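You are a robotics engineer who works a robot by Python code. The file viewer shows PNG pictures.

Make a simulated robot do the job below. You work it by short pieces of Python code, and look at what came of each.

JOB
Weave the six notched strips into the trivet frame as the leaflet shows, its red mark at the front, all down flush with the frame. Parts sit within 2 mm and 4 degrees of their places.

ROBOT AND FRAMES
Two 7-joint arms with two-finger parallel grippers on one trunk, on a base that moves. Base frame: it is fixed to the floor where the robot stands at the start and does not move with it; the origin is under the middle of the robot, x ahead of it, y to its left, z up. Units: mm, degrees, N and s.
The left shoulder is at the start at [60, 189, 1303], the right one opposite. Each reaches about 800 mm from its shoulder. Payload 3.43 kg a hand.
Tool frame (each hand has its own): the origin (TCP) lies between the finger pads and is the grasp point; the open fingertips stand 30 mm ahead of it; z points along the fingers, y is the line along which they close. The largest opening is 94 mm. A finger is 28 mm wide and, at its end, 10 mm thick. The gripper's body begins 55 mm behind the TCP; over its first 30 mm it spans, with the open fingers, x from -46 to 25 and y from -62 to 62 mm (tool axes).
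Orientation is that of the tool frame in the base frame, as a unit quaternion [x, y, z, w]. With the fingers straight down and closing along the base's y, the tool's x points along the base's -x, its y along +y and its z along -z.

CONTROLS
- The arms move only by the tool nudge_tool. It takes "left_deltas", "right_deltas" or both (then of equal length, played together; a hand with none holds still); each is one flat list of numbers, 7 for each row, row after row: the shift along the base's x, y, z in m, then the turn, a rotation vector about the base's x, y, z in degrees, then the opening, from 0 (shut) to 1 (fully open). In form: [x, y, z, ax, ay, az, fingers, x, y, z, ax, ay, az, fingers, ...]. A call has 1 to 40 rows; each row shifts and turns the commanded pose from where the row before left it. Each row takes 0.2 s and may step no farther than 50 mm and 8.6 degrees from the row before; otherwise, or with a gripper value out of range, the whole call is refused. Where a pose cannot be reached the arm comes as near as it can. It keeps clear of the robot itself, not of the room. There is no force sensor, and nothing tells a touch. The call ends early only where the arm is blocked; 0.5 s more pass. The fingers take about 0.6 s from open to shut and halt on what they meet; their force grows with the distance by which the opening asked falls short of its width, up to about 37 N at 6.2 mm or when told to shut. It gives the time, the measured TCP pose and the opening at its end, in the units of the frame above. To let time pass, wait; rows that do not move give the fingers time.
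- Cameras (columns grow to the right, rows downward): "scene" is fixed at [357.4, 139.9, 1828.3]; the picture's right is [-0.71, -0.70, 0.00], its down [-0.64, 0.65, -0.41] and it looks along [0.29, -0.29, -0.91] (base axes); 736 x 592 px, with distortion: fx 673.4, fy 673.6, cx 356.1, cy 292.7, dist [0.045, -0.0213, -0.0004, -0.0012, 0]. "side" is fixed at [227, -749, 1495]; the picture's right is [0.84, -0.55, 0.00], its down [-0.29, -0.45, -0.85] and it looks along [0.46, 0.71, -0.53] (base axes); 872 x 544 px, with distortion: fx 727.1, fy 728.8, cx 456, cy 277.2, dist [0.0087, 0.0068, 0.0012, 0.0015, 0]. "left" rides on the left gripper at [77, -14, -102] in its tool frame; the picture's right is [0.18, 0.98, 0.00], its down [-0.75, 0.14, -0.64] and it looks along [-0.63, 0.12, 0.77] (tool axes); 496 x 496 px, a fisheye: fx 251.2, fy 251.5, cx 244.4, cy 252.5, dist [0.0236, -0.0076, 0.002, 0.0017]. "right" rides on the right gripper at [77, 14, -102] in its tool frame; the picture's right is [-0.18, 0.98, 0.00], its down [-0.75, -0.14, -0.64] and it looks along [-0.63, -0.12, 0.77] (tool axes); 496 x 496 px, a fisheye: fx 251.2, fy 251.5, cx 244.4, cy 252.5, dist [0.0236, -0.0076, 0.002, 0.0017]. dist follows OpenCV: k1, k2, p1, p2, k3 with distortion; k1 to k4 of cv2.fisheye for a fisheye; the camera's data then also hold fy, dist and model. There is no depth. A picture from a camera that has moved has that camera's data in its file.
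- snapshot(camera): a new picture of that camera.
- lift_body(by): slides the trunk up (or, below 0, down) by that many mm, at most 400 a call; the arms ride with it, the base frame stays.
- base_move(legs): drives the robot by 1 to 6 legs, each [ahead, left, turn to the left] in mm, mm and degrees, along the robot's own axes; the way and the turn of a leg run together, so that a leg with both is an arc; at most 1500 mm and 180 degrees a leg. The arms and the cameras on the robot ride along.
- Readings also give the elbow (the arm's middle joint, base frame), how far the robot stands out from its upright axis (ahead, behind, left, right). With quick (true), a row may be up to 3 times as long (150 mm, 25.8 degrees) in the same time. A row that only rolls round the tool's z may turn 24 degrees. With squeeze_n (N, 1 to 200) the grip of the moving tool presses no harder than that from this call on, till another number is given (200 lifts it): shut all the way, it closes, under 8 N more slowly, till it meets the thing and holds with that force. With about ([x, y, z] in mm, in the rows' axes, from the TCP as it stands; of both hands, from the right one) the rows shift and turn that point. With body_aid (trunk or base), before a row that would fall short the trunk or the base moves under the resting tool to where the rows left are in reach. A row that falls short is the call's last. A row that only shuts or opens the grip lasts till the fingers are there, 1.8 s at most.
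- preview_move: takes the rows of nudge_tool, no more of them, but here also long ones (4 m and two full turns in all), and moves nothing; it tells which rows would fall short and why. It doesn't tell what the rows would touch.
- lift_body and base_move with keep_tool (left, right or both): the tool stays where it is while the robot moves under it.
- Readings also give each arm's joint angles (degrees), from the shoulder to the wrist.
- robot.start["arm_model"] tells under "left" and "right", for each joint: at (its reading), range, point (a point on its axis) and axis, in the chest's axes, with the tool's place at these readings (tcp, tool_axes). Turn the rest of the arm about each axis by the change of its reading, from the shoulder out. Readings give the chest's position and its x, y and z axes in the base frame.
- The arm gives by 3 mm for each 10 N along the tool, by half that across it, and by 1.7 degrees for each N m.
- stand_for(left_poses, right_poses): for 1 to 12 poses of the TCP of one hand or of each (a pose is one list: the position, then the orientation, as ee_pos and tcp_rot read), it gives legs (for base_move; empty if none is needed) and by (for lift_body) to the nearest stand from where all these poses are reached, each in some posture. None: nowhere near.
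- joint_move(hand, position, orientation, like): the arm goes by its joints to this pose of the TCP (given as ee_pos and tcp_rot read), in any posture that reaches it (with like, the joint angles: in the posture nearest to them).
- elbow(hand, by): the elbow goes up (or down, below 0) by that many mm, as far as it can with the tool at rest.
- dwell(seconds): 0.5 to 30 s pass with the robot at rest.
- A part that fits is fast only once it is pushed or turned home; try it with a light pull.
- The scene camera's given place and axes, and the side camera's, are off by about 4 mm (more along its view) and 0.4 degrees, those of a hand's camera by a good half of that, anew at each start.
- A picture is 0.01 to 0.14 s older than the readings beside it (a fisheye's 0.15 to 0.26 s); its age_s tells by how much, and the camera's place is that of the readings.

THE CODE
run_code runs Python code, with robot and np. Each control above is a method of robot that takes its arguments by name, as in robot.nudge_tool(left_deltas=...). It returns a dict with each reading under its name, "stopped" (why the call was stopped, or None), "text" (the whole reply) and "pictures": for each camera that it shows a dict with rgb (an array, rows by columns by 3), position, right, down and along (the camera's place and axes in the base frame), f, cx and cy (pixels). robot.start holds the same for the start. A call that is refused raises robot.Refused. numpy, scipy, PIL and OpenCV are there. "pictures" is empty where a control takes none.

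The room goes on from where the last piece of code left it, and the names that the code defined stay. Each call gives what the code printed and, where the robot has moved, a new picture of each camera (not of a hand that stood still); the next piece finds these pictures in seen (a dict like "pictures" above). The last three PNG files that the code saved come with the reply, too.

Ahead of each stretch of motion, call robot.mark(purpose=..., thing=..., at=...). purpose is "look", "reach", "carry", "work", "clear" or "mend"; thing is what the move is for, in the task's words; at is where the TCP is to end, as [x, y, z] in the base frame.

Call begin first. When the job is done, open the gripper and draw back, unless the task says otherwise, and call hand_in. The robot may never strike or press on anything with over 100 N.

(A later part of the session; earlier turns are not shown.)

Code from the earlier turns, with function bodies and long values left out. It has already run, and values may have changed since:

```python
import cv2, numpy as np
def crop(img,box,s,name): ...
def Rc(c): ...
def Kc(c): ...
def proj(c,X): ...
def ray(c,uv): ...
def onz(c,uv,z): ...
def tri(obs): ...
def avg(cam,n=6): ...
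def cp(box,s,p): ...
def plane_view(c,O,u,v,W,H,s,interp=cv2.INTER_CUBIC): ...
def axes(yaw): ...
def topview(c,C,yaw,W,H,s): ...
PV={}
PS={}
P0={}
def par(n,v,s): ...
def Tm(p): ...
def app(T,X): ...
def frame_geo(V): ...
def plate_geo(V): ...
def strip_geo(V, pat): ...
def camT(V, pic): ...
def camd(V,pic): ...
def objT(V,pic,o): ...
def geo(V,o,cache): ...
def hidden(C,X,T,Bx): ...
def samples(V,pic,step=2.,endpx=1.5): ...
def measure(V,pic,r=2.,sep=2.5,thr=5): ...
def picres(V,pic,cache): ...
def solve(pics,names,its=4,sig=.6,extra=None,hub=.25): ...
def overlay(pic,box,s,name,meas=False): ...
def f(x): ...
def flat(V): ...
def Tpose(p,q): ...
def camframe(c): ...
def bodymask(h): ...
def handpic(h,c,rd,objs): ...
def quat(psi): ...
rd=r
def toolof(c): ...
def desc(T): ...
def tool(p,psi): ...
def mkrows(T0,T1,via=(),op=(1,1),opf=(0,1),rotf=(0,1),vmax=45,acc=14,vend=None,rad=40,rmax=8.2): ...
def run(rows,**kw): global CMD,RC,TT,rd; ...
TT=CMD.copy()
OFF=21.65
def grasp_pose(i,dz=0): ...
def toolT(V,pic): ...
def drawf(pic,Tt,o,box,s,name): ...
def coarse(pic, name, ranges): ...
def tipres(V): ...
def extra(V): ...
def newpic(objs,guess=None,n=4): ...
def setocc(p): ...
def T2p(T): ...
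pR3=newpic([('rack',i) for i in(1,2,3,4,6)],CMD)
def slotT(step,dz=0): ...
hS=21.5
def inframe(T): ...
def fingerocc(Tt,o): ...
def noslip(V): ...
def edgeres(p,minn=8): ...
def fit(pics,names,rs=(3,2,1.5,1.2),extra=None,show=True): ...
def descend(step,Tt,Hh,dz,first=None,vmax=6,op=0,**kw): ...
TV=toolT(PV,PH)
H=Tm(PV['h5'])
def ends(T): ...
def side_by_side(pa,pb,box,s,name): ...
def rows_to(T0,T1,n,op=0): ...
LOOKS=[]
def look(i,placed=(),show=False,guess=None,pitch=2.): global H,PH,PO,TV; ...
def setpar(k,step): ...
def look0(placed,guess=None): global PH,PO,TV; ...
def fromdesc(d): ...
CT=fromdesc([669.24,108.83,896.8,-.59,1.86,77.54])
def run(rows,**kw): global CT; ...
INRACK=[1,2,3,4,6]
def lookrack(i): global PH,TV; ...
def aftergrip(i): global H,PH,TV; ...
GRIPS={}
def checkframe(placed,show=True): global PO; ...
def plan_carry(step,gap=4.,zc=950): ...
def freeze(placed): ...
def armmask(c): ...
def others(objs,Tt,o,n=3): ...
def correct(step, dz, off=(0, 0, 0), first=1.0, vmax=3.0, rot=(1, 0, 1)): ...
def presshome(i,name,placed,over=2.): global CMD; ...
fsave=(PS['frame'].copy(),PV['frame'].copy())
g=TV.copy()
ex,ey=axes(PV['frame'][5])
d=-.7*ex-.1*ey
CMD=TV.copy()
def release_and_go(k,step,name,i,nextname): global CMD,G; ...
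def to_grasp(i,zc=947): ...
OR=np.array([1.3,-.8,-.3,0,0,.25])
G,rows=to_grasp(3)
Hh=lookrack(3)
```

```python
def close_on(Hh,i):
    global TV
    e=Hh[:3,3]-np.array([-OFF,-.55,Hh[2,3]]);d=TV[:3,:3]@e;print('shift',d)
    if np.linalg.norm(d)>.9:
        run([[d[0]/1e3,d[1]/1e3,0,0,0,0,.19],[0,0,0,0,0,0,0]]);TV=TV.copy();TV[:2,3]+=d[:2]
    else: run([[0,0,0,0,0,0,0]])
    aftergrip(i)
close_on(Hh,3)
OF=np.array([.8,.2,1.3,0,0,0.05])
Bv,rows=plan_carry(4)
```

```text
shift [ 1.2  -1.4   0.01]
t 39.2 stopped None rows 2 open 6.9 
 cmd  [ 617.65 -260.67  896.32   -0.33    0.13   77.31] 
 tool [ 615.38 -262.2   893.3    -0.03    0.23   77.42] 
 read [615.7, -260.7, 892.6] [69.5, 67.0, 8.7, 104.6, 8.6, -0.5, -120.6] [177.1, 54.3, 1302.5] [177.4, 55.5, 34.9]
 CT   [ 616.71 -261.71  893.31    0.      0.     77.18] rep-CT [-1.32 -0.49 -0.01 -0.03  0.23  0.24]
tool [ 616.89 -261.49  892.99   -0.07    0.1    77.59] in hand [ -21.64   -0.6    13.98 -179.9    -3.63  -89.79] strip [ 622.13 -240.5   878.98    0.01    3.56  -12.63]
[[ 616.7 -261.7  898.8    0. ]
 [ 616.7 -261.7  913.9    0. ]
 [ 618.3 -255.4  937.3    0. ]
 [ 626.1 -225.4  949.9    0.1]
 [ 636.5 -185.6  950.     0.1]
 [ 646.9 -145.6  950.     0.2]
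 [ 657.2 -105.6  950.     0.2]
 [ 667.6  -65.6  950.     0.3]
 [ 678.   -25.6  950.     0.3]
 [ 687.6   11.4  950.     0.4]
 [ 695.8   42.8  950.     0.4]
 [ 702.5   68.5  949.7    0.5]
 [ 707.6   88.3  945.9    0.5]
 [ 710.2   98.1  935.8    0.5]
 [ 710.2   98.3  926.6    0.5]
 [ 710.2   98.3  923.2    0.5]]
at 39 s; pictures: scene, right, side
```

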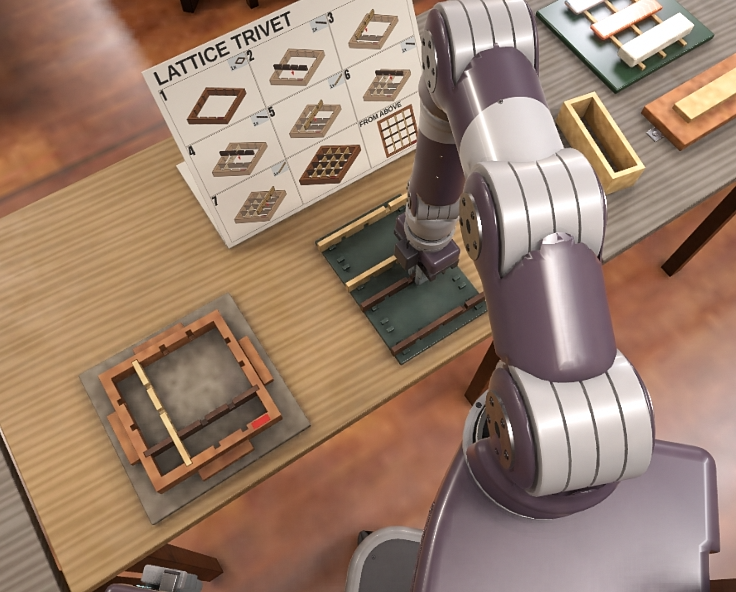

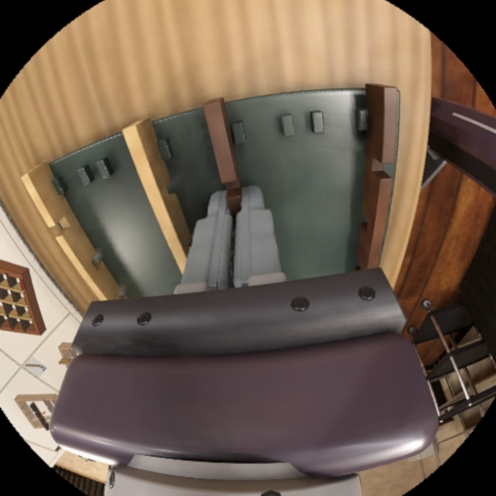

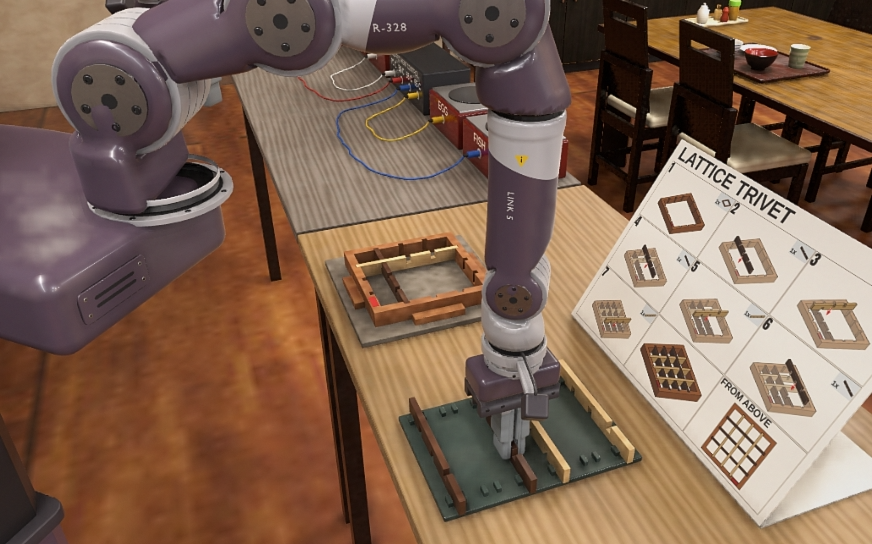

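```python
side_by_side(pR3,PH,(190,85,260,220),9,'a.png')
P0['s3'][4]=.2;PV['s3'][4]=.2;PS['s3'][4]=.15
fit([PH],[PH['n'],'s3'],rs=(1.5,1.2),show=True);TV=toolT(PV,PH);H=np.linalg.inv(TV)@Tm(PV['s3']);print(T2p(H))
overlay(PH,(190,85,260,220),9,'b.png')
```

```text
res [('right', 1233, 0.148)]
n40 [ 1.51  0.72 -0.3   0.12 -0.06  0.16] +- [0.08 0.13 0.06 0.05 0.03 0.02]
s3 [ 622.02 -240.45  878.94    0.03    0.2   -12.53] +- [0.15 0.09 0.14 0.09 0.13 0.12]
[ -21.66   -0.47   14.02 -179.87   -0.27  -89.89]
at 39 s; pictures: a.png, b.png
```

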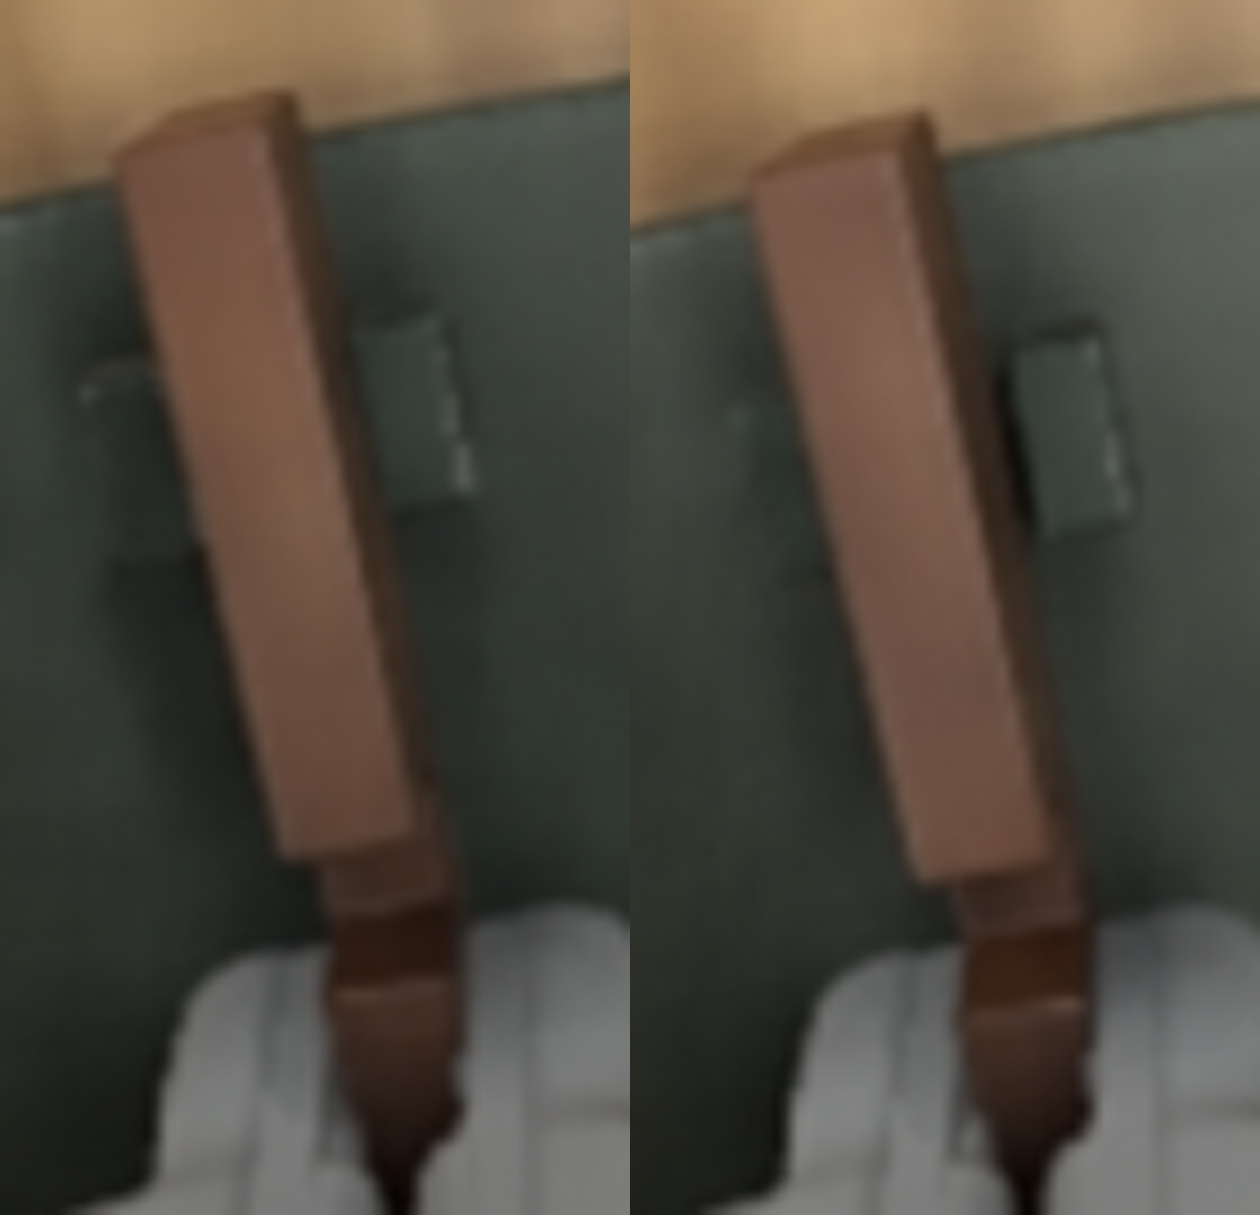

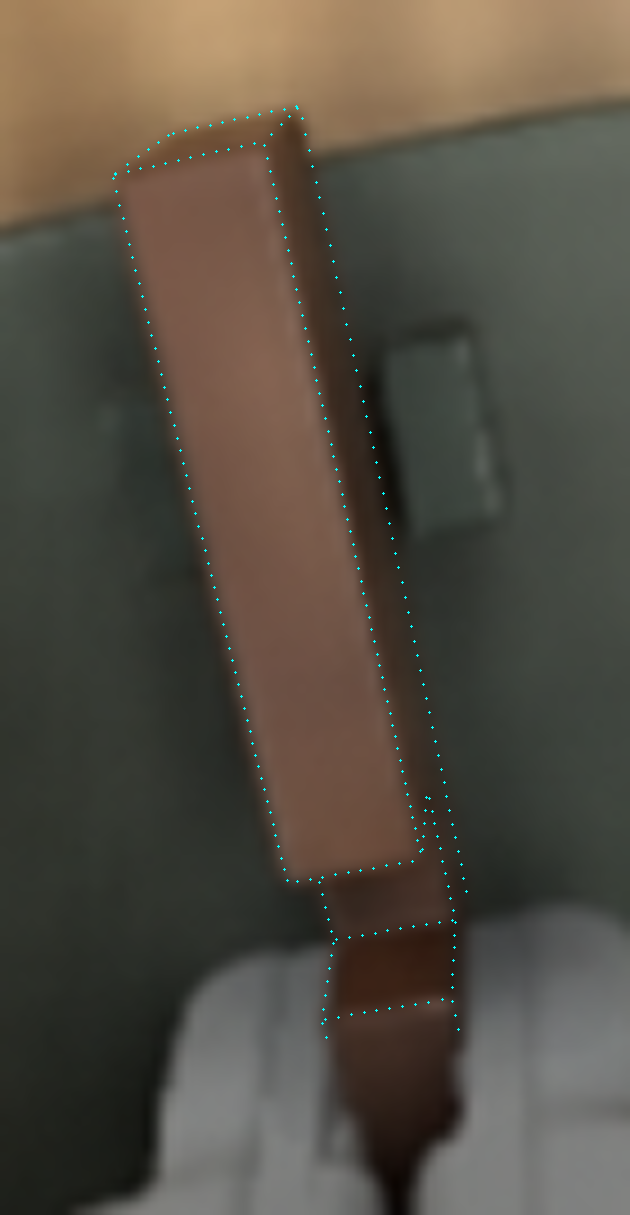

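```python
def normH(i):
    global H
    p=T2p(H);p[1]=-.53;p[4]=-.25;p[5]=-89.85;H=Tm(p);par('h%d'%i,p,[.5,.5,.5,.3,.4,.3]);print(p)
def aftergrip(i):
    global PH,TV,H
    INRACK.remove(i)
    r=PV['r%d'%i];sn='s%d'%i;par(sn,[r[0],r[1],PV['rackz'][0],0,.2,r[2]],[1,.3,.15,.1,.15,.5])
    PH=newpic([('rack',k) for k in INRACK]+[('free',i,sn)],TV)
    fit([PH],[PH['n'],sn],rs=(3,2,1.5,1.2),show=False);TV=toolT(PV,PH);H=np.linalg.inv(TV)@Tm(PV[sn])
    print('tool',desc(TV),'in hand',T2p(H),'strip',PV[sn]);GRIPS[i]=(PH,T2p(H));normH(i)
def look(i,placed=(),show=False,guess=None,pitch=2.):
    global TV,H,PH,PO
    base=[('frame',)]+[('set',k,'p%d'%k) for k in placed]
    g0=CMD if guess is None else guess
    PH=newpic(base,g0);hn='h%d'%i
    g=np.arange(-2.4,2.5,.6);coarse(PH,PH['n'],[g,g,np.arange(-3,3.1,1.)]);setocc(PH)
    PH['objs']=base+[('held',i,hn,PH)]
    fit([PH],[PH['n']],rs=(3,2),show=False);setocc(PH)
    P0[hn]=PV[hn].copy();P0[hn][[1,4,5]]=[-.53,-.25,-89.85];PS[hn]=np.array([.35,.12,.4 if pitch<1 else .6,pitch,.2,.12])
    PO=others(PH['objs'],toolT(PV,PH),7);pn=['p%d'%k for k in placed]
    fit([PH]+PO,[PH['n'],hn,PO[2]['n'],'frame']+pn,rs=(3,2.3,2,1.5,1.2,1.2),show=show)
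    TV=toolT(PV,PH);H=Tm(PV[hn]);print('tool',desc(TV),'in hand',PV[hn],'res',[round(float(np.median(np.abs(picres(PV,p,{})))),2) for p in [PH]+PO],'\nframe',PV['frame'])
    for n in pn: print(n,PV[n])
    ends(TV@H);LOOKS.append((PH,PO,PV[hn].copy()));print('vis-CT',desc(TV)-desc(CT))
normH(3)
Bv,rows=plan_carry(4,gap=3.5)
robot.mark(purpose='carry',thing='second dark strip into the middle side slots',at=[float(x) for x in (slotT(4)@np.linalg.inv(H))[:3,3]])
run(rows);freeze([5,2]);look(3,[5,2],guess=Bv,pitch=.2)
overlay(PH,(60,40,420,310),3.3,'a.png');overlay(PO[0],(90,330,300,500),5,'b.png');overlay(PO[1],(330,200,510,335),6,'c.png')
```

```text
[ -21.66   -0.53   14.02 -179.87   -0.25  -89.85]
[[ 616.7 -261.7  898.8    0. ]
 [ 616.7 -261.7  914.     0. ]
 [ 618.4 -255.4  937.4    0. ]
 [ 626.2 -225.4  949.9    0. ]
 [ 636.7 -185.6  950.     0.1]
 [ 647.2 -145.6  950.     0.1]
 [ 657.6 -105.6  950.     0.2]
 [ 668.1  -65.6  950.     0.2]
 [ 678.6  -25.6  950.     0.3]
 [ 688.3   11.4  950.     0.3]
 [ 696.6   42.8  950.     0.4]
 [ 703.3   68.6  949.6    0.4]
 [ 708.5   88.3  945.7    0.4]
 [ 711.    97.9  935.5    0.4]
 [ 711.    98.1  926.3    0.4]
 [ 711.    98.1  922.9    0.4]]
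t 42.8 stopped None rows 16 open 6.9 
 cmd  [711.98  99.1  925.87  -0.57   0.26  77.75] 
 tool [710.35  98.09 922.62  -0.22   0.4   77.9 ] 
 read [709.8, 98.9, 924.3] [11.1, 60.7, 16.7, 86.6, -1.6, 15.9, -52.5] [178.3, 56.1, 1300.0] [177.4, 55.5, 34.9]
 CT   [711.04  98.06 922.86  -0.25   0.13  77.63] rep-CT [-0.68  0.02 -0.24  0.03  0.27  0.27]
coarse [-0.6  0.   0.   0.   0.   0. ]
tool [711.41  98.94 924.21  -0.3    0.4   77.92] in hand [ -21.48   -0.55   14.25 -179.73   -0.37  -90.02] res [0.15, 0.09, 0.11, 0.09] 
frame [717.01 119.27 885.09   0.     0.   -12.48]
p5 [-43.02  -0.19  -0.05  -0.01  -0.12  -0.12]
p2 [-0.04 43.4  -0.06 -0.03 -0.55 90.04]
bottom corners (far, near) [[-1.26, 88.25, 3.01], [0.03, -87.7, 3.43]] pose [-0.6   0.33 24.72 -0.14  0.06  0.42]
vis-CT [ 0.37  0.87  1.35 -0.06  0.27  0.3 ]
at 43 s; pictures: scene, right, side, a.png, b.png, c.png
```

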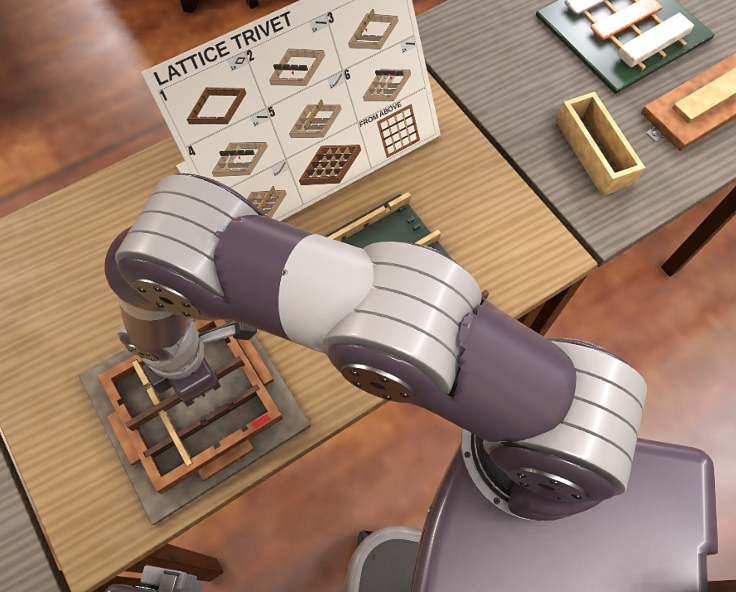

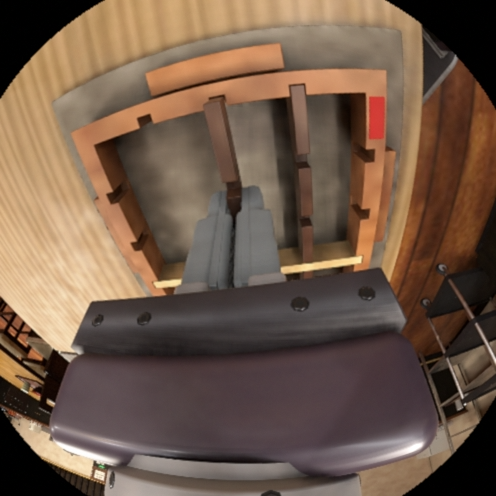

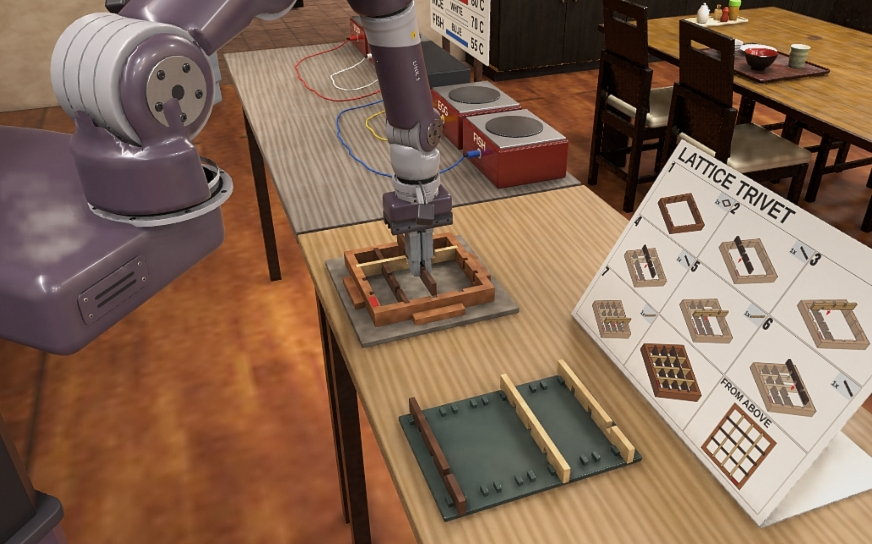

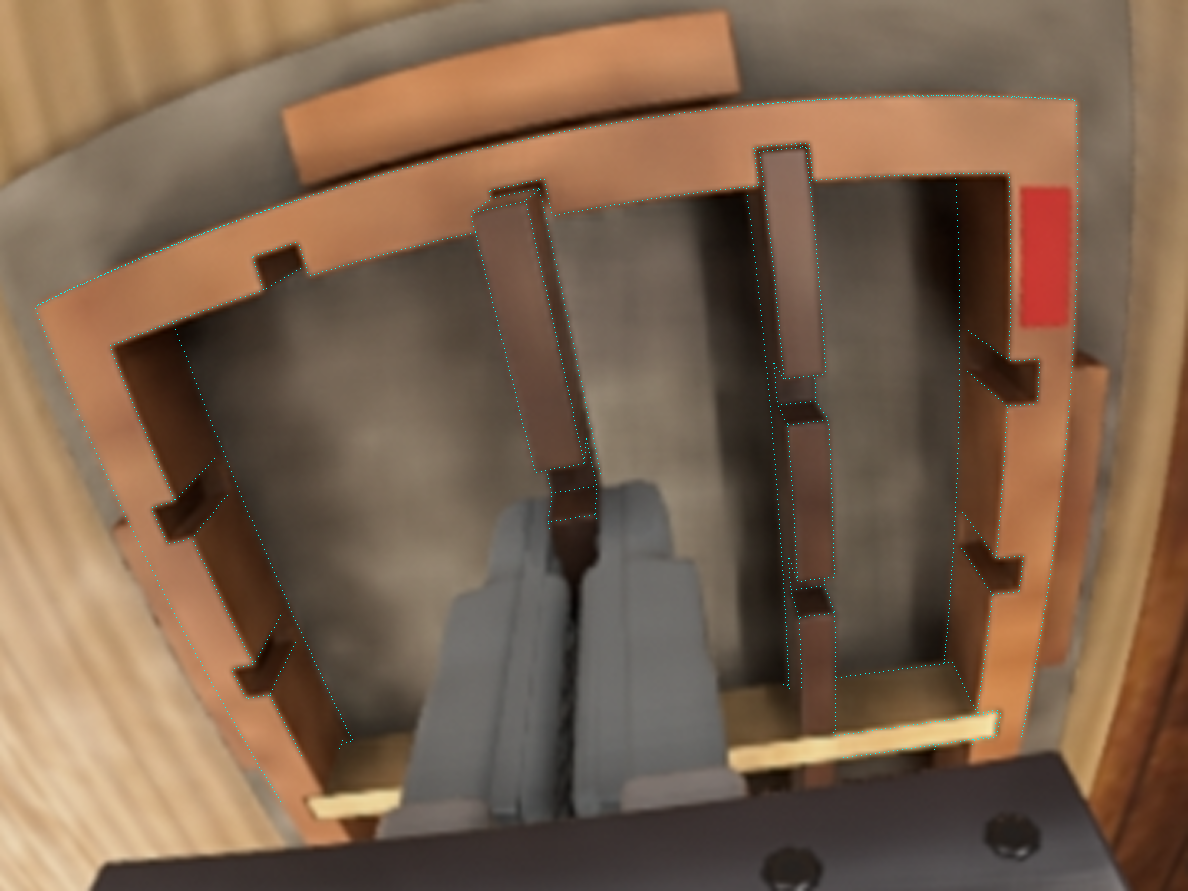

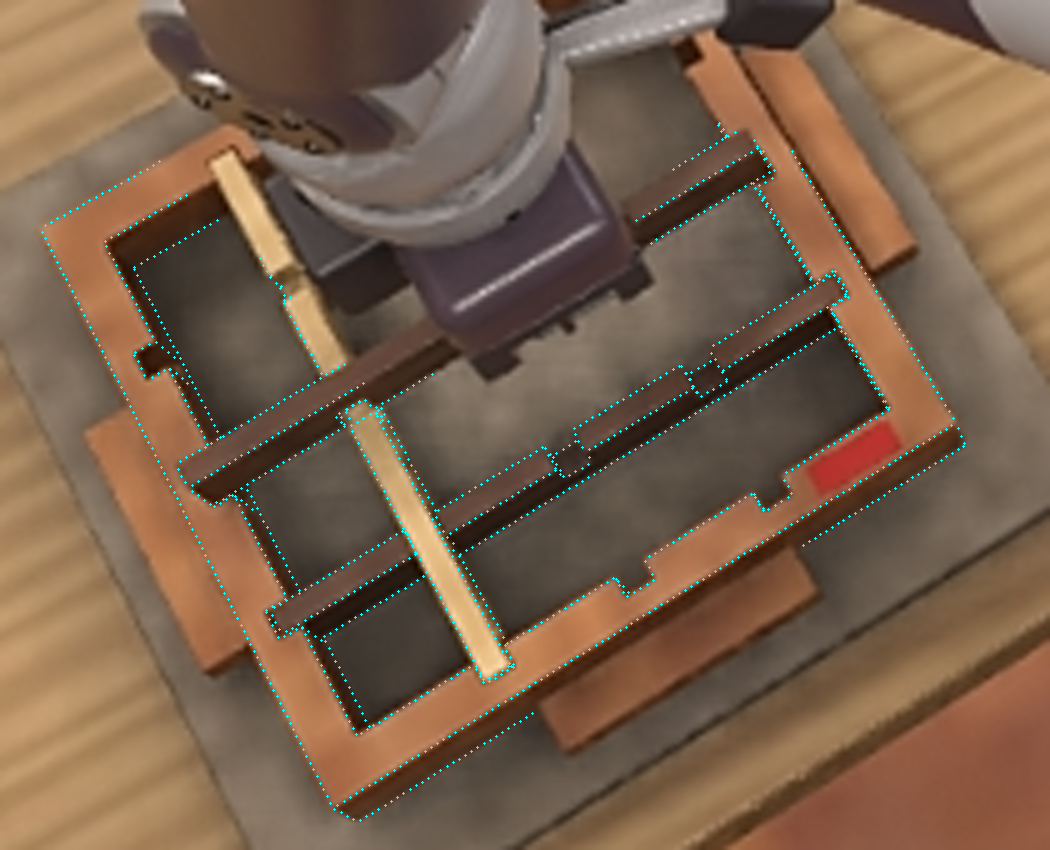

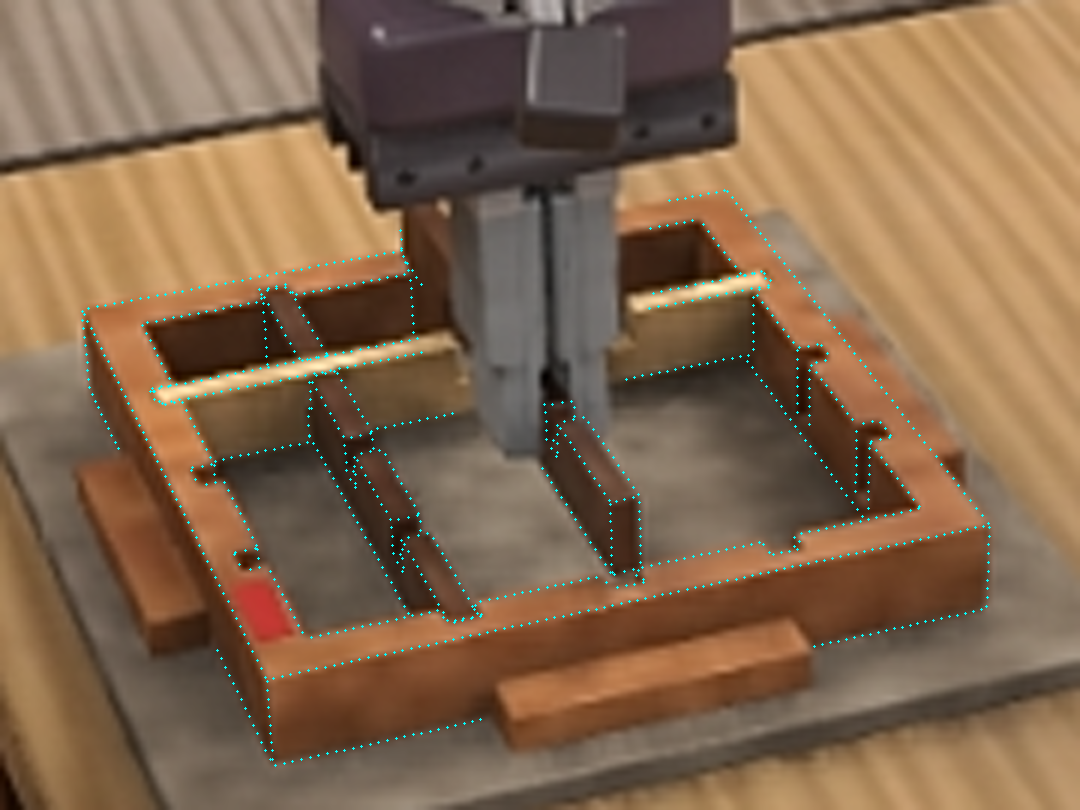

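```python
rows=correct(4,hS+1.7,first=.8,rot=(0,0,1))
CMD=TV.copy();run(rows);look(3,[5,2],pitch=.2)
```

```text
[[ 0.38 -0.37 -0.8  -0.    0.   -0.42  0.  ]
 [ 0.    0.   -0.72  0.    0.    0.    0.  ]]
t 43.3 stopped None rows 2 open 6.9 
 cmd  [711.79  98.56 922.69  -0.3    0.4   77.5 ] 
 tool [710.21  98.34 922.77  -0.15   0.5   77.32] 
 read [711.1, 99.2, 921.5] [11.2, 60.9, 16.6, 86.3, -1.5, 16.1, -52.2] [178.3, 56.1, 1300.0] [177.4, 55.5, 34.9]
 CT   [711.42  97.69 921.34  -0.25   0.13  77.21] rep-CT [-1.21  0.65  1.43  0.1   0.37  0.11]
coarse [-0.6  0.   1.   0.   0.   0. ]
tool [711.67  98.49 923.35  -0.31   0.43  77.87] in hand [ -21.77   -0.49   14.52 -179.57   -0.49  -89.71] res [0.15, 0.09, 0.11, 0.08] 
frame [717.02 119.21 885.09   0.     0.   -12.52]
p5 [-43.05  -0.26   0.01  -0.02  -0.19  -0.11]
p2 [ 0.04 43.47 -0.06 -0.03 -0.46 90.08]
bottom corners (far, near) [[-0.54, 88.26, 2.07], [-0.23, -87.7, 2.09]] pose [-0.32  0.28 23.58 -0.    0.18  0.1 ]
vis-CT [ 0.25  0.8   2.01 -0.06  0.3   0.67]
at 43 s; pictures: scene, side
```

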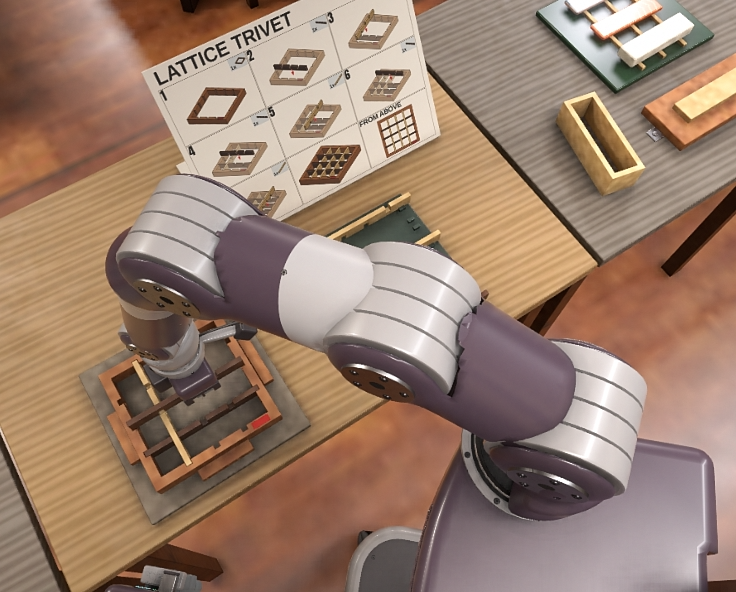

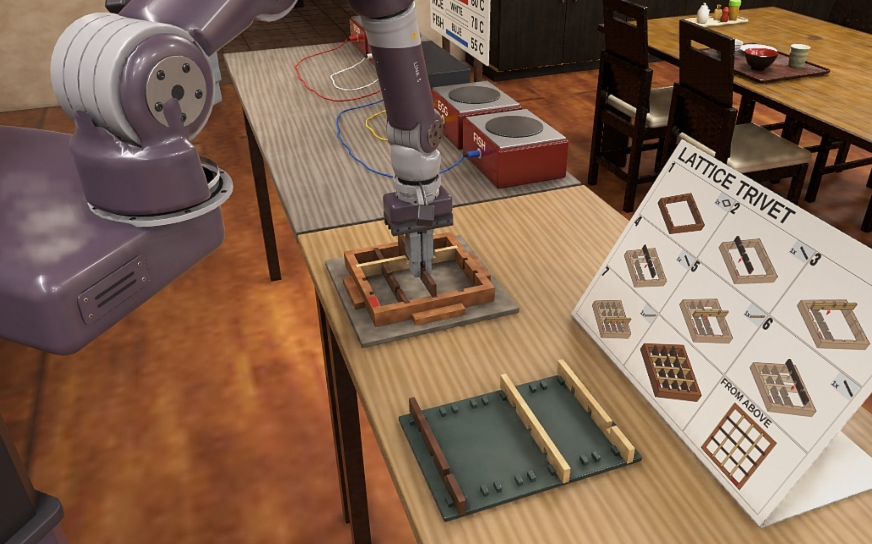

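```python
print([robot.snapshot(camera='right')['pictures']['right']['age_s'] for i in range(3)])
old=PH
def settle():
    global rd,RC,TT
    rd=robot.dwell(seconds=.5);RC=robot.snapshot(camera='right')['pictures']['right'];TT=toolof(RC);print('t',rd['time'],'rep',desc(TT),rd['right_joint angles'])
settle();look(3,[5,2],pitch=.2,guess=TV)
print(np.abs(old['c']['f32']-PH['c']['f32']).mean(),np.abs(LOOKS[-3][0]['c']['f32']-old['c']['f32']).mean())
```

```text
[0.182, 0.182, 0.182]
t 43.8 rep [710.18  98.36 922.81  -0.2    0.48  77.34] [11.2, 60.9, 16.7, 86.4, -1.6, 16.0, -52.2]
coarse [ 0.6 -0.6 -1.   0.   0.   0. ]
tool [711.93  98.26 922.27  -0.22   0.5   77.42] in hand [ -21.61   -0.52   14.5  -179.61   -0.4   -89.96] res [0.15, 0.08, 0.11, 0.08] 
frame [717.02 119.25 885.09   0.     0.   -12.48]
p5 [-43.03  -0.2   -0.04   0.01  -0.15  -0.11]
p2 [ 0.07 43.42 -0.08 -0.04 -0.56 90.07]
bottom corners (far, near) [[0.33, 87.83, 0.83], [-0.11, -88.14, 1.16]] pose [ 0.18 -0.12 22.49 -0.11  0.18 -0.14]
vis-CT [0.51 0.57 0.93 0.03 0.37 0.21]
4.2483816 7.1766634
at 44 s; pictures: scene, side
```

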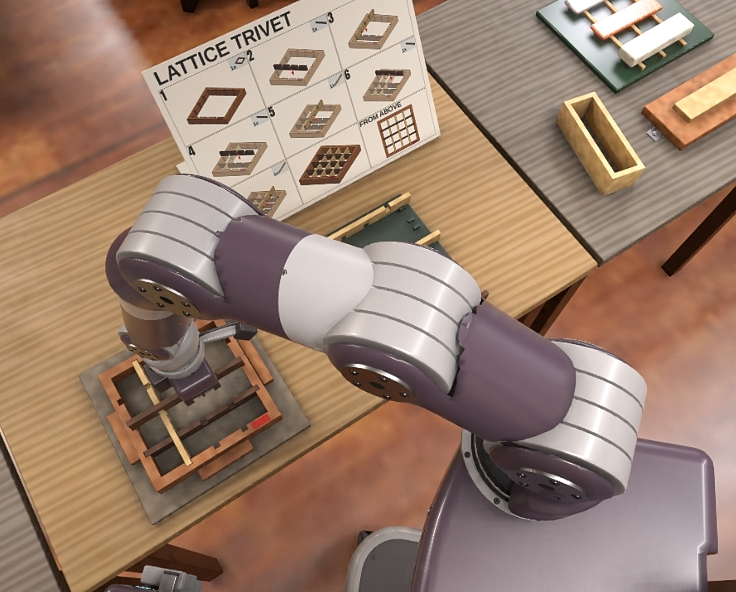

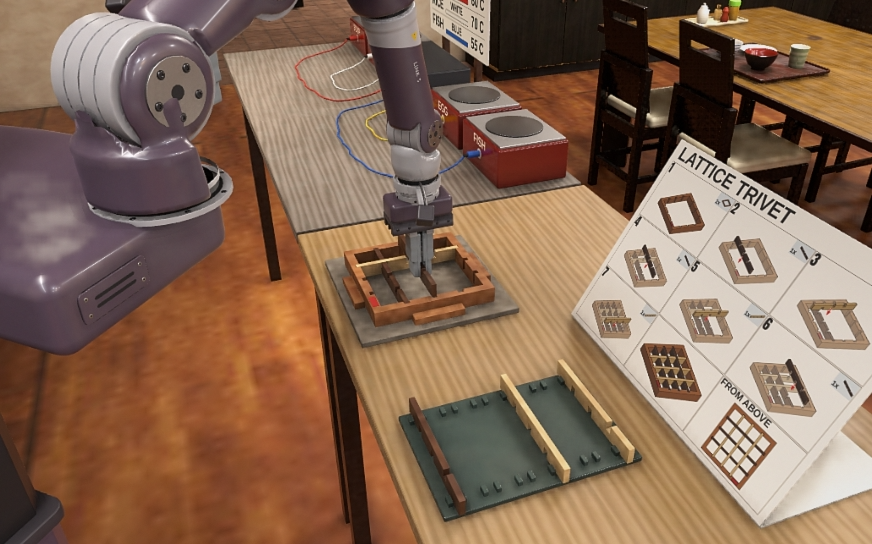

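```python
rows=correct(4,hS-5,off=(0,.1,0),first=1.5,vmax=2.5,rot=(0,0,0))
CMD=TV.copy();run(rows);settle();look(3,[5,2])
```

```text
[[-0.07  0.27 -1.5  -0.   -0.   -0.    0.  ]
 [ 0.    0.   -2.25  0.    0.    0.    0.  ]
 [ 0.    0.   -2.25  0.    0.    0.    0.  ]]
t 44.8 stopped None rows 3 open 6.9 
 cmd  [711.86  98.53 916.28  -0.22   0.5   77.42] 
 tool [709.77  98.62 916.51  -0.17   0.47  77.39] 
 read [709.6, 99.7, 916.2] [11.0, 62.0, 16.8, 85.5, -1.7, 15.7, -51.9] [178.5, 56.0, 1300.0] [177.4, 55.5, 34.9]
 CT   [711.35  97.96 915.35  -0.25   0.13  77.21] rep-CT [-1.58  0.66  1.16  0.08  0.34  0.19]
t 45.3 rep [709.96  98.64 916.63  -0.15   0.45  77.38] [11.1, 62.0, 16.7, 85.5, -1.6, 15.7, -52.0]
coarse [0.  0.6 0.  0.  0.  0. ]
tool [711.56  99.31 915.82  -0.18   0.43  77.45] in hand [ -21.64   -0.59   14.21 -179.75   -0.42  -89.89] res [0.13, 0.07, 0.11, 0.08] 
frame [716.67 119.56 885.09   0.     0.   -12.64]
p5 [-43.    -0.14  -0.09   0.02  -0.03  -0.13]
p2 [-0.09 43.46 -0.05 -0.01 -0.5  90.01]
bottom corners (far, near) [[-0.0, 88.56, -5.41], [-0.08, -87.39, -4.86]] pose [ 0.05  0.65 16.37 -0.18  0.23 -0.03]
vis-CT [0.21 1.34 0.48 0.06 0.3  0.24]
at 45 s; pictures: scene, right, side
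```

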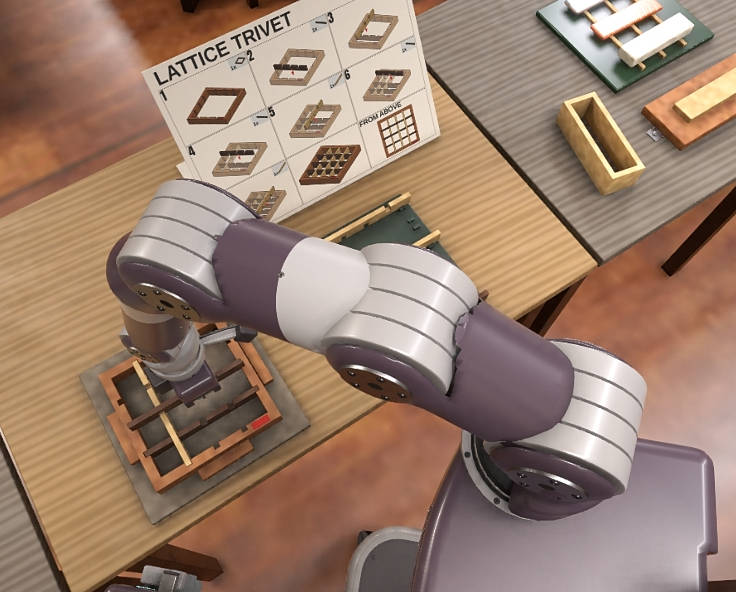

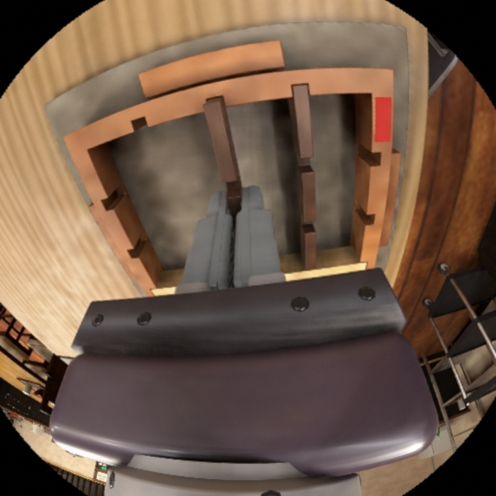

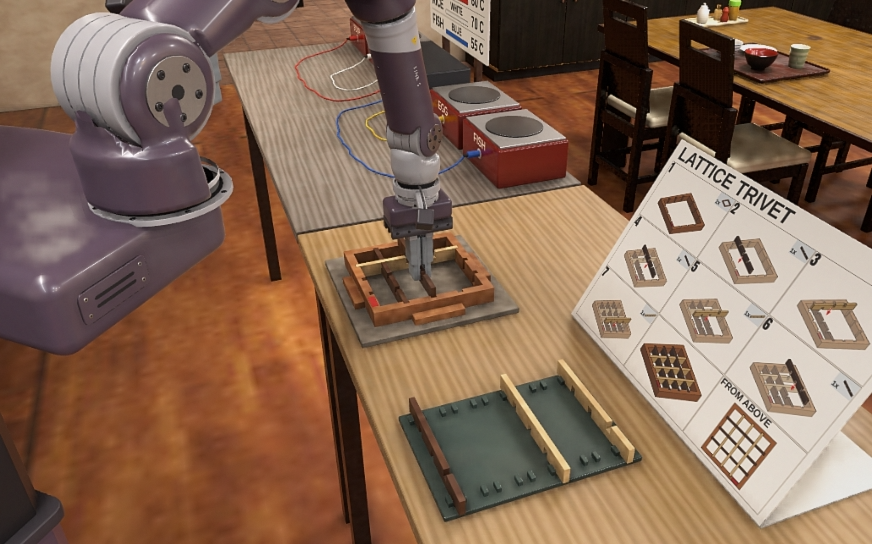

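```python
rows=correct(4,7,off=(0,.25,0),first=1.5,vmax=2.7,rot=(0,0,0))
CMD=TV.copy();run(rows);settle();look(3,[5,2])
```

```text
[[-0.06 -0.35 -1.5   0.   -0.    0.    0.  ]
 [ 0.    0.   -2.62  0.    0.    0.    0.  ]
 [ 0.    0.   -2.62  0.    0.    0.    0.  ]
 [ 0.    0.   -2.62  0.    0.    0.    0.  ]]
t 46.4 stopped None rows 4 open 6.9 
 cmd  [711.5   98.96 906.46  -0.18   0.43  77.45] 
 tool [710.87  97.62 905.31  -0.08   0.45  77.27] 
 read [709.7, 98.7, 906.3] [11.1, 63.7, 16.8, 84.1, -1.7, 15.4, -51.9] [178.4, 56.1, 1300.0] [177.4, 55.5, 34.9]
 CT   [711.29  97.62 905.98  -0.25   0.13  77.21] rep-CT [-0.42  0.   -0.67  0.16  0.33  0.07]
t 46.9 rep [710.85  97.54 905.56  -0.12   0.43  77.28] [11.1, 63.6, 16.8, 84.1, -1.7, 15.4, -51.9]
coarse [0.6 0.  0.  0.  0.  0. ]
tool [711.9   99.19 906.15  -0.2    0.42  77.44] in hand [ -21.64   -0.54   14.1  -179.77   -0.41  -89.89] res [0.13, 0.08, 0.11, 0.08] 
frame [716.85 119.53 885.09   0.     0.   -12.65]
p5 [-43.    -0.09  -0.14   0.01  -0.06  -0.14]
p2 [-0.07 43.37 -0.08 -0.02 -0.66 89.99]
bottom corners (far, near) [[0.12, 88.51, -15.0], [0.08, -87.44, -14.42]] pose [ 0.18  0.61  6.79 -0.19  0.2  -0.01]
vis-CT [0.61 1.57 0.16 0.04 0.29 0.24]
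at 47 s; pictures: scene, right, side
```

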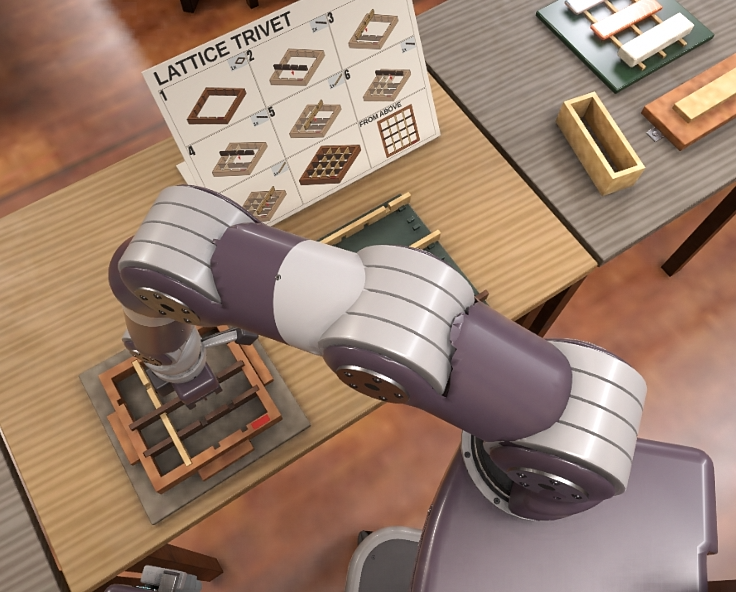

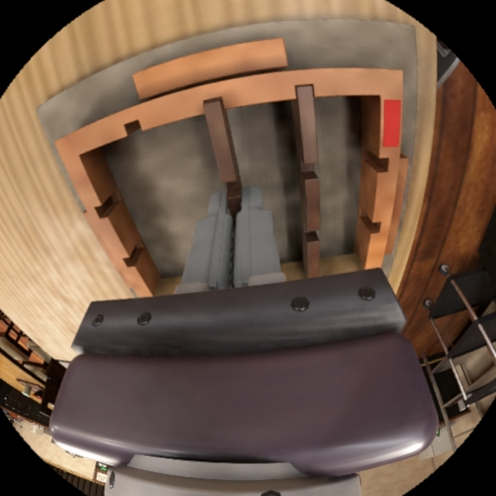

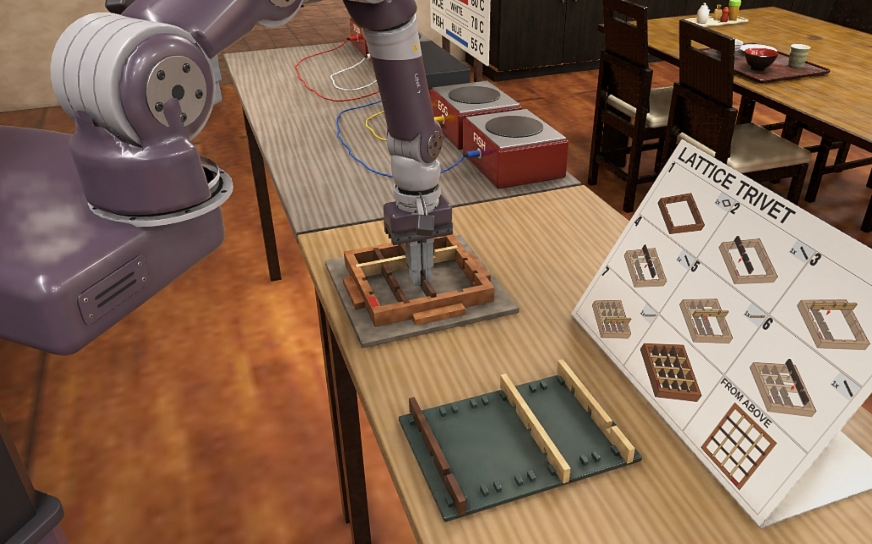

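```python
def presshome(i,name,placed,shift=(0,0),over=1.5):
    global CMD
    z=inframe(TV@H)[2];ex,ey=axes(PV['frame'][5]);d=shift[0]*ex+shift[1]*ey
    robot.mark(purpose='work',thing='press the %s home'%name,at=[float(x) for x in TV[:3,3]-[0,0,z]])
    CMD=TV.copy();s=-(z+over)/3e3;run([[d[0]/1e3,d[1]/1e3,s,0,0,0,0]]+[[0,0,s,0,0,0,0]]*2);settle();g=CMD.copy();g[2,3]+=over;look(i,placed,guess=g)
presshome(3,'second dark strip',[5,2],shift=(-.1,-.7))
crop(PO[1]['c']['rgb'],(330,220,510,335),7,'c.png')
```

```text
t 47.9 stopped None rows 3 open 6.9 
 cmd  [711.65  98.53 897.85  -0.2    0.42  77.44] 
 tool [710.3   98.78 898.94  -0.32   0.1   77.38] 
 read [709.3, 98.2, 898.7] [11.2, 64.8, 16.9, 83.3, -1.0, 14.8, -52.6] [178.0, 55.9, 1300.1] [177.4, 55.5, 34.9]
 CT   [711.04  96.96 897.69  -0.25   0.13  77.21] rep-CT [-0.73  1.83  1.26 -0.08 -0.03  0.17]
t 48.4 rep [710.34  98.8  898.93  -0.29   0.11  77.39] [11.2, 64.8, 16.9, 83.3, -1.0, 14.8, -52.7]
coarse [0.  1.2 0.  0.  0.  0. ]
tool [711.9   99.28 899.32  -0.24   0.27  77.41] in hand [ -21.41   -0.52   14.52 -179.44   -0.41  -89.92] res [0.16, 0.08, 0.12, 0.08] 
frame [717.06 119.49 885.09   0.     0.   -12.66]
p5 [-43.    -0.14  -0.14   0.01  -0.12  -0.13]
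p2 [ 0.04 43.42 -0.1  -0.03 -0.46 90.03]
bottom corners (far, near) [[-0.1, 88.58, -21.44], [-0.12, -87.37, -22.34]] pose [-0.05  0.5  -0.39  0.29  0.16 -0.01]
vis-CT [0.87 2.33 1.63 0.01 0.14 0.21]
at 48 s; pictures: scene, right, side, c.png
```

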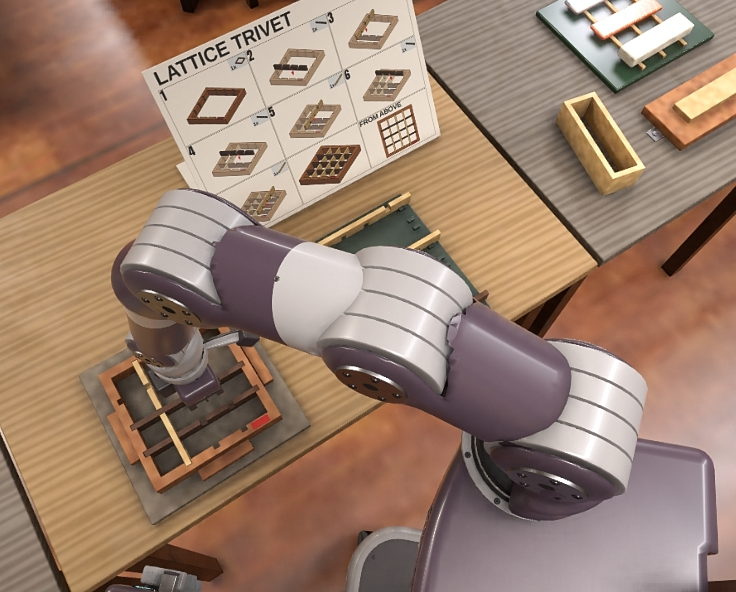

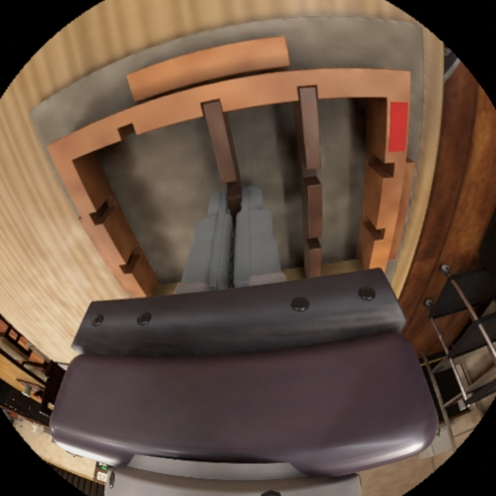

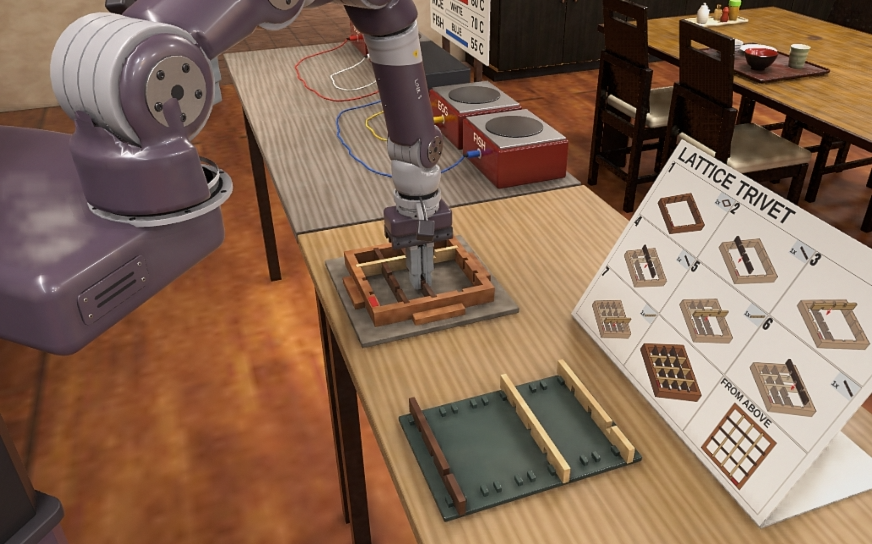

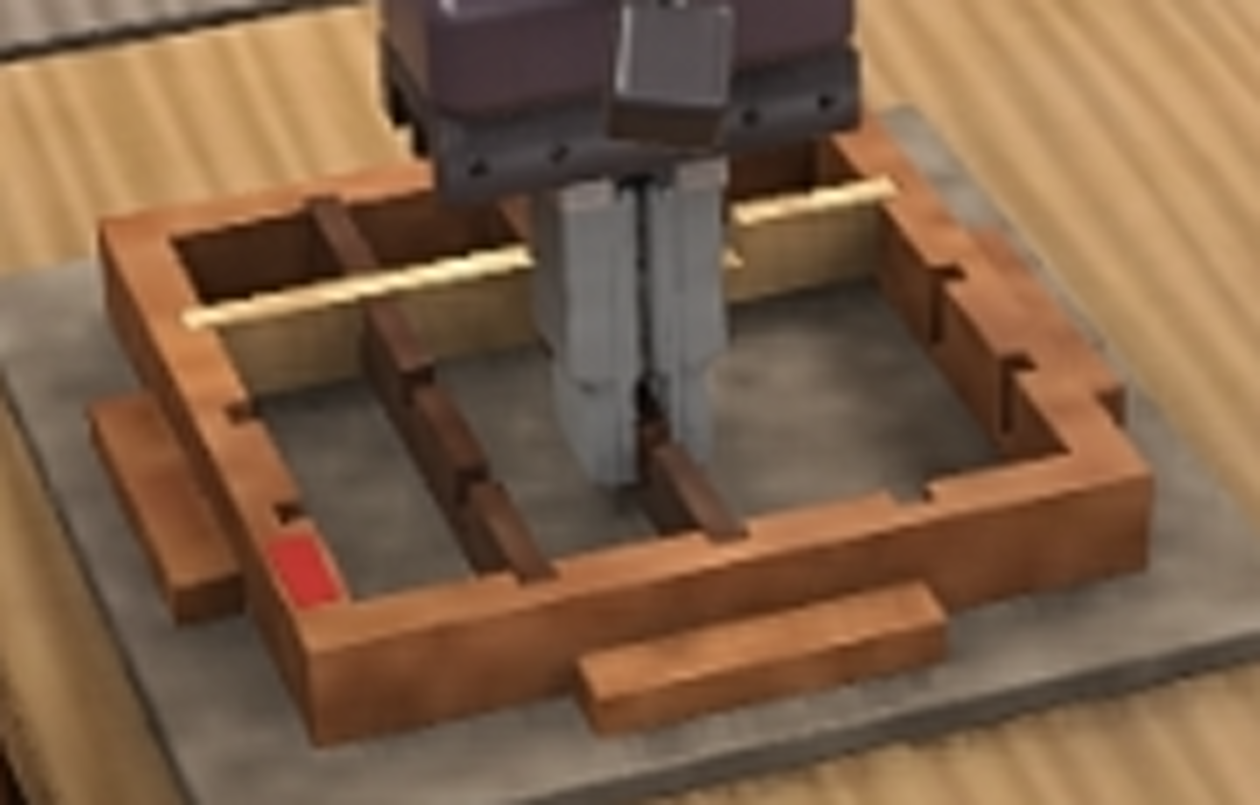

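```python
OR=np.array([1.0,-.1,-.1,0,0,.28])
G,rows=to_grasp(6);print(robot.preview_move(right_deltas=[float(x) for x in rows.ravel()])['text'])
release_and_go(3,4,'second dark strip',6,'second light strip (two notches down, one up)')
settle()
Hh=lookrack(6);checkframe([5,2,3])
```

```text
[[ 711.    97.   903.6    0. ]
 [ 711.    96.8  919.8    0. ]
 [ 711.9   84.4  942.     0. ]
 [ 714.6   48.3  947.     0. ]
 [ 717.7    5.7  947.     0. ]
 [ 735.8 -243.9  947.     0. ]
 [ 738.  -273.5  942.7    0. ]
 [ 739.  -287.1  924.4    0. ]
 [ 739.1 -288.1  907.4    0. ]
 [ 739.1 -288.1  897.     0. ]
 [ 739.1 -288.1  893.1    0. ]]
every row is in reach
[[ 711.    97.   903.6    0. ]
 [ 711.    96.8  919.8    0. ]
 [ 711.9   84.4  942.     0. ]
 [ 714.6   48.3  947.     0. ]
 [ 717.7    5.7  947.     0. ]
 [ 735.8 -243.9  947.     0. ]
 [ 738.  -273.5  942.7    0. ]
 [ 739.  -287.1  924.4    0. ]
 [ 739.1 -288.1  907.4    0. ]
 [ 739.1 -288.1  897.     0. ]
 [ 739.1 -288.1  893.1    0. ]]
t 52.7 stopped None rows 16 open 26.7 
 cmd  [ 739.67 -286.56  893.28    0.04    0.29   77.46] 
 tool [ 740.34 -286.92  892.71   -0.22    0.18   77.35] 
 read [738.6, -287.5, 893.4] [63.6, 72.2, 12.8, 69.5, -0.1, 25.2, -105.9] [178.7, 54.2, 1301.3] [177.4, 55.5, 34.9]
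 CT   [ 739.06 -288.13  893.11    0.      0.     77.22] rep-CT [ 1.28  1.21 -0.4  -0.22  0.18  0.13]
t 53.2 rep [ 740.37 -286.83  892.81   -0.24    0.18   77.35] [63.5, 72.2, 12.8, 69.6, -0.1, 25.1, -105.9]
coarse [ 0.6  0.  -1.   0.   0.   0. ]
tool [ 740.09 -287.83  892.82   -0.26    0.07   77.43] vis-CT [ 1.03  0.3  -0.29 -0.26  0.07  0.21] res 0.12 
strip in hand [ -21.27    0.04   13.78 -179.93   -0.26  -90.07]
frame [717.05 119.51 885.09  -0.     0.   -12.66] res [0.07, 0.11, 0.08]
p5 [-42.96  -0.35  -0.11   0.03   0.26  -0.11] top at ends [-0.07 -0.15] [0.1  0.34 0.17 0.09 0.28 0.07]
p2 [ 0.04 43.41 -0.06 -0.01 -0.81 89.99] top at ends [-0.07 -0.05] [0.19 0.1  0.1  0.08 0.5  0.09]
p3 [-0.13  0.26 -0.05  0.24  0.11  0.04] top at ends [ 0.31 -0.42] [0.16 0.34 0.33 0.37 0.31 0.17]
at 53 s; pictures: scene, right, side
```

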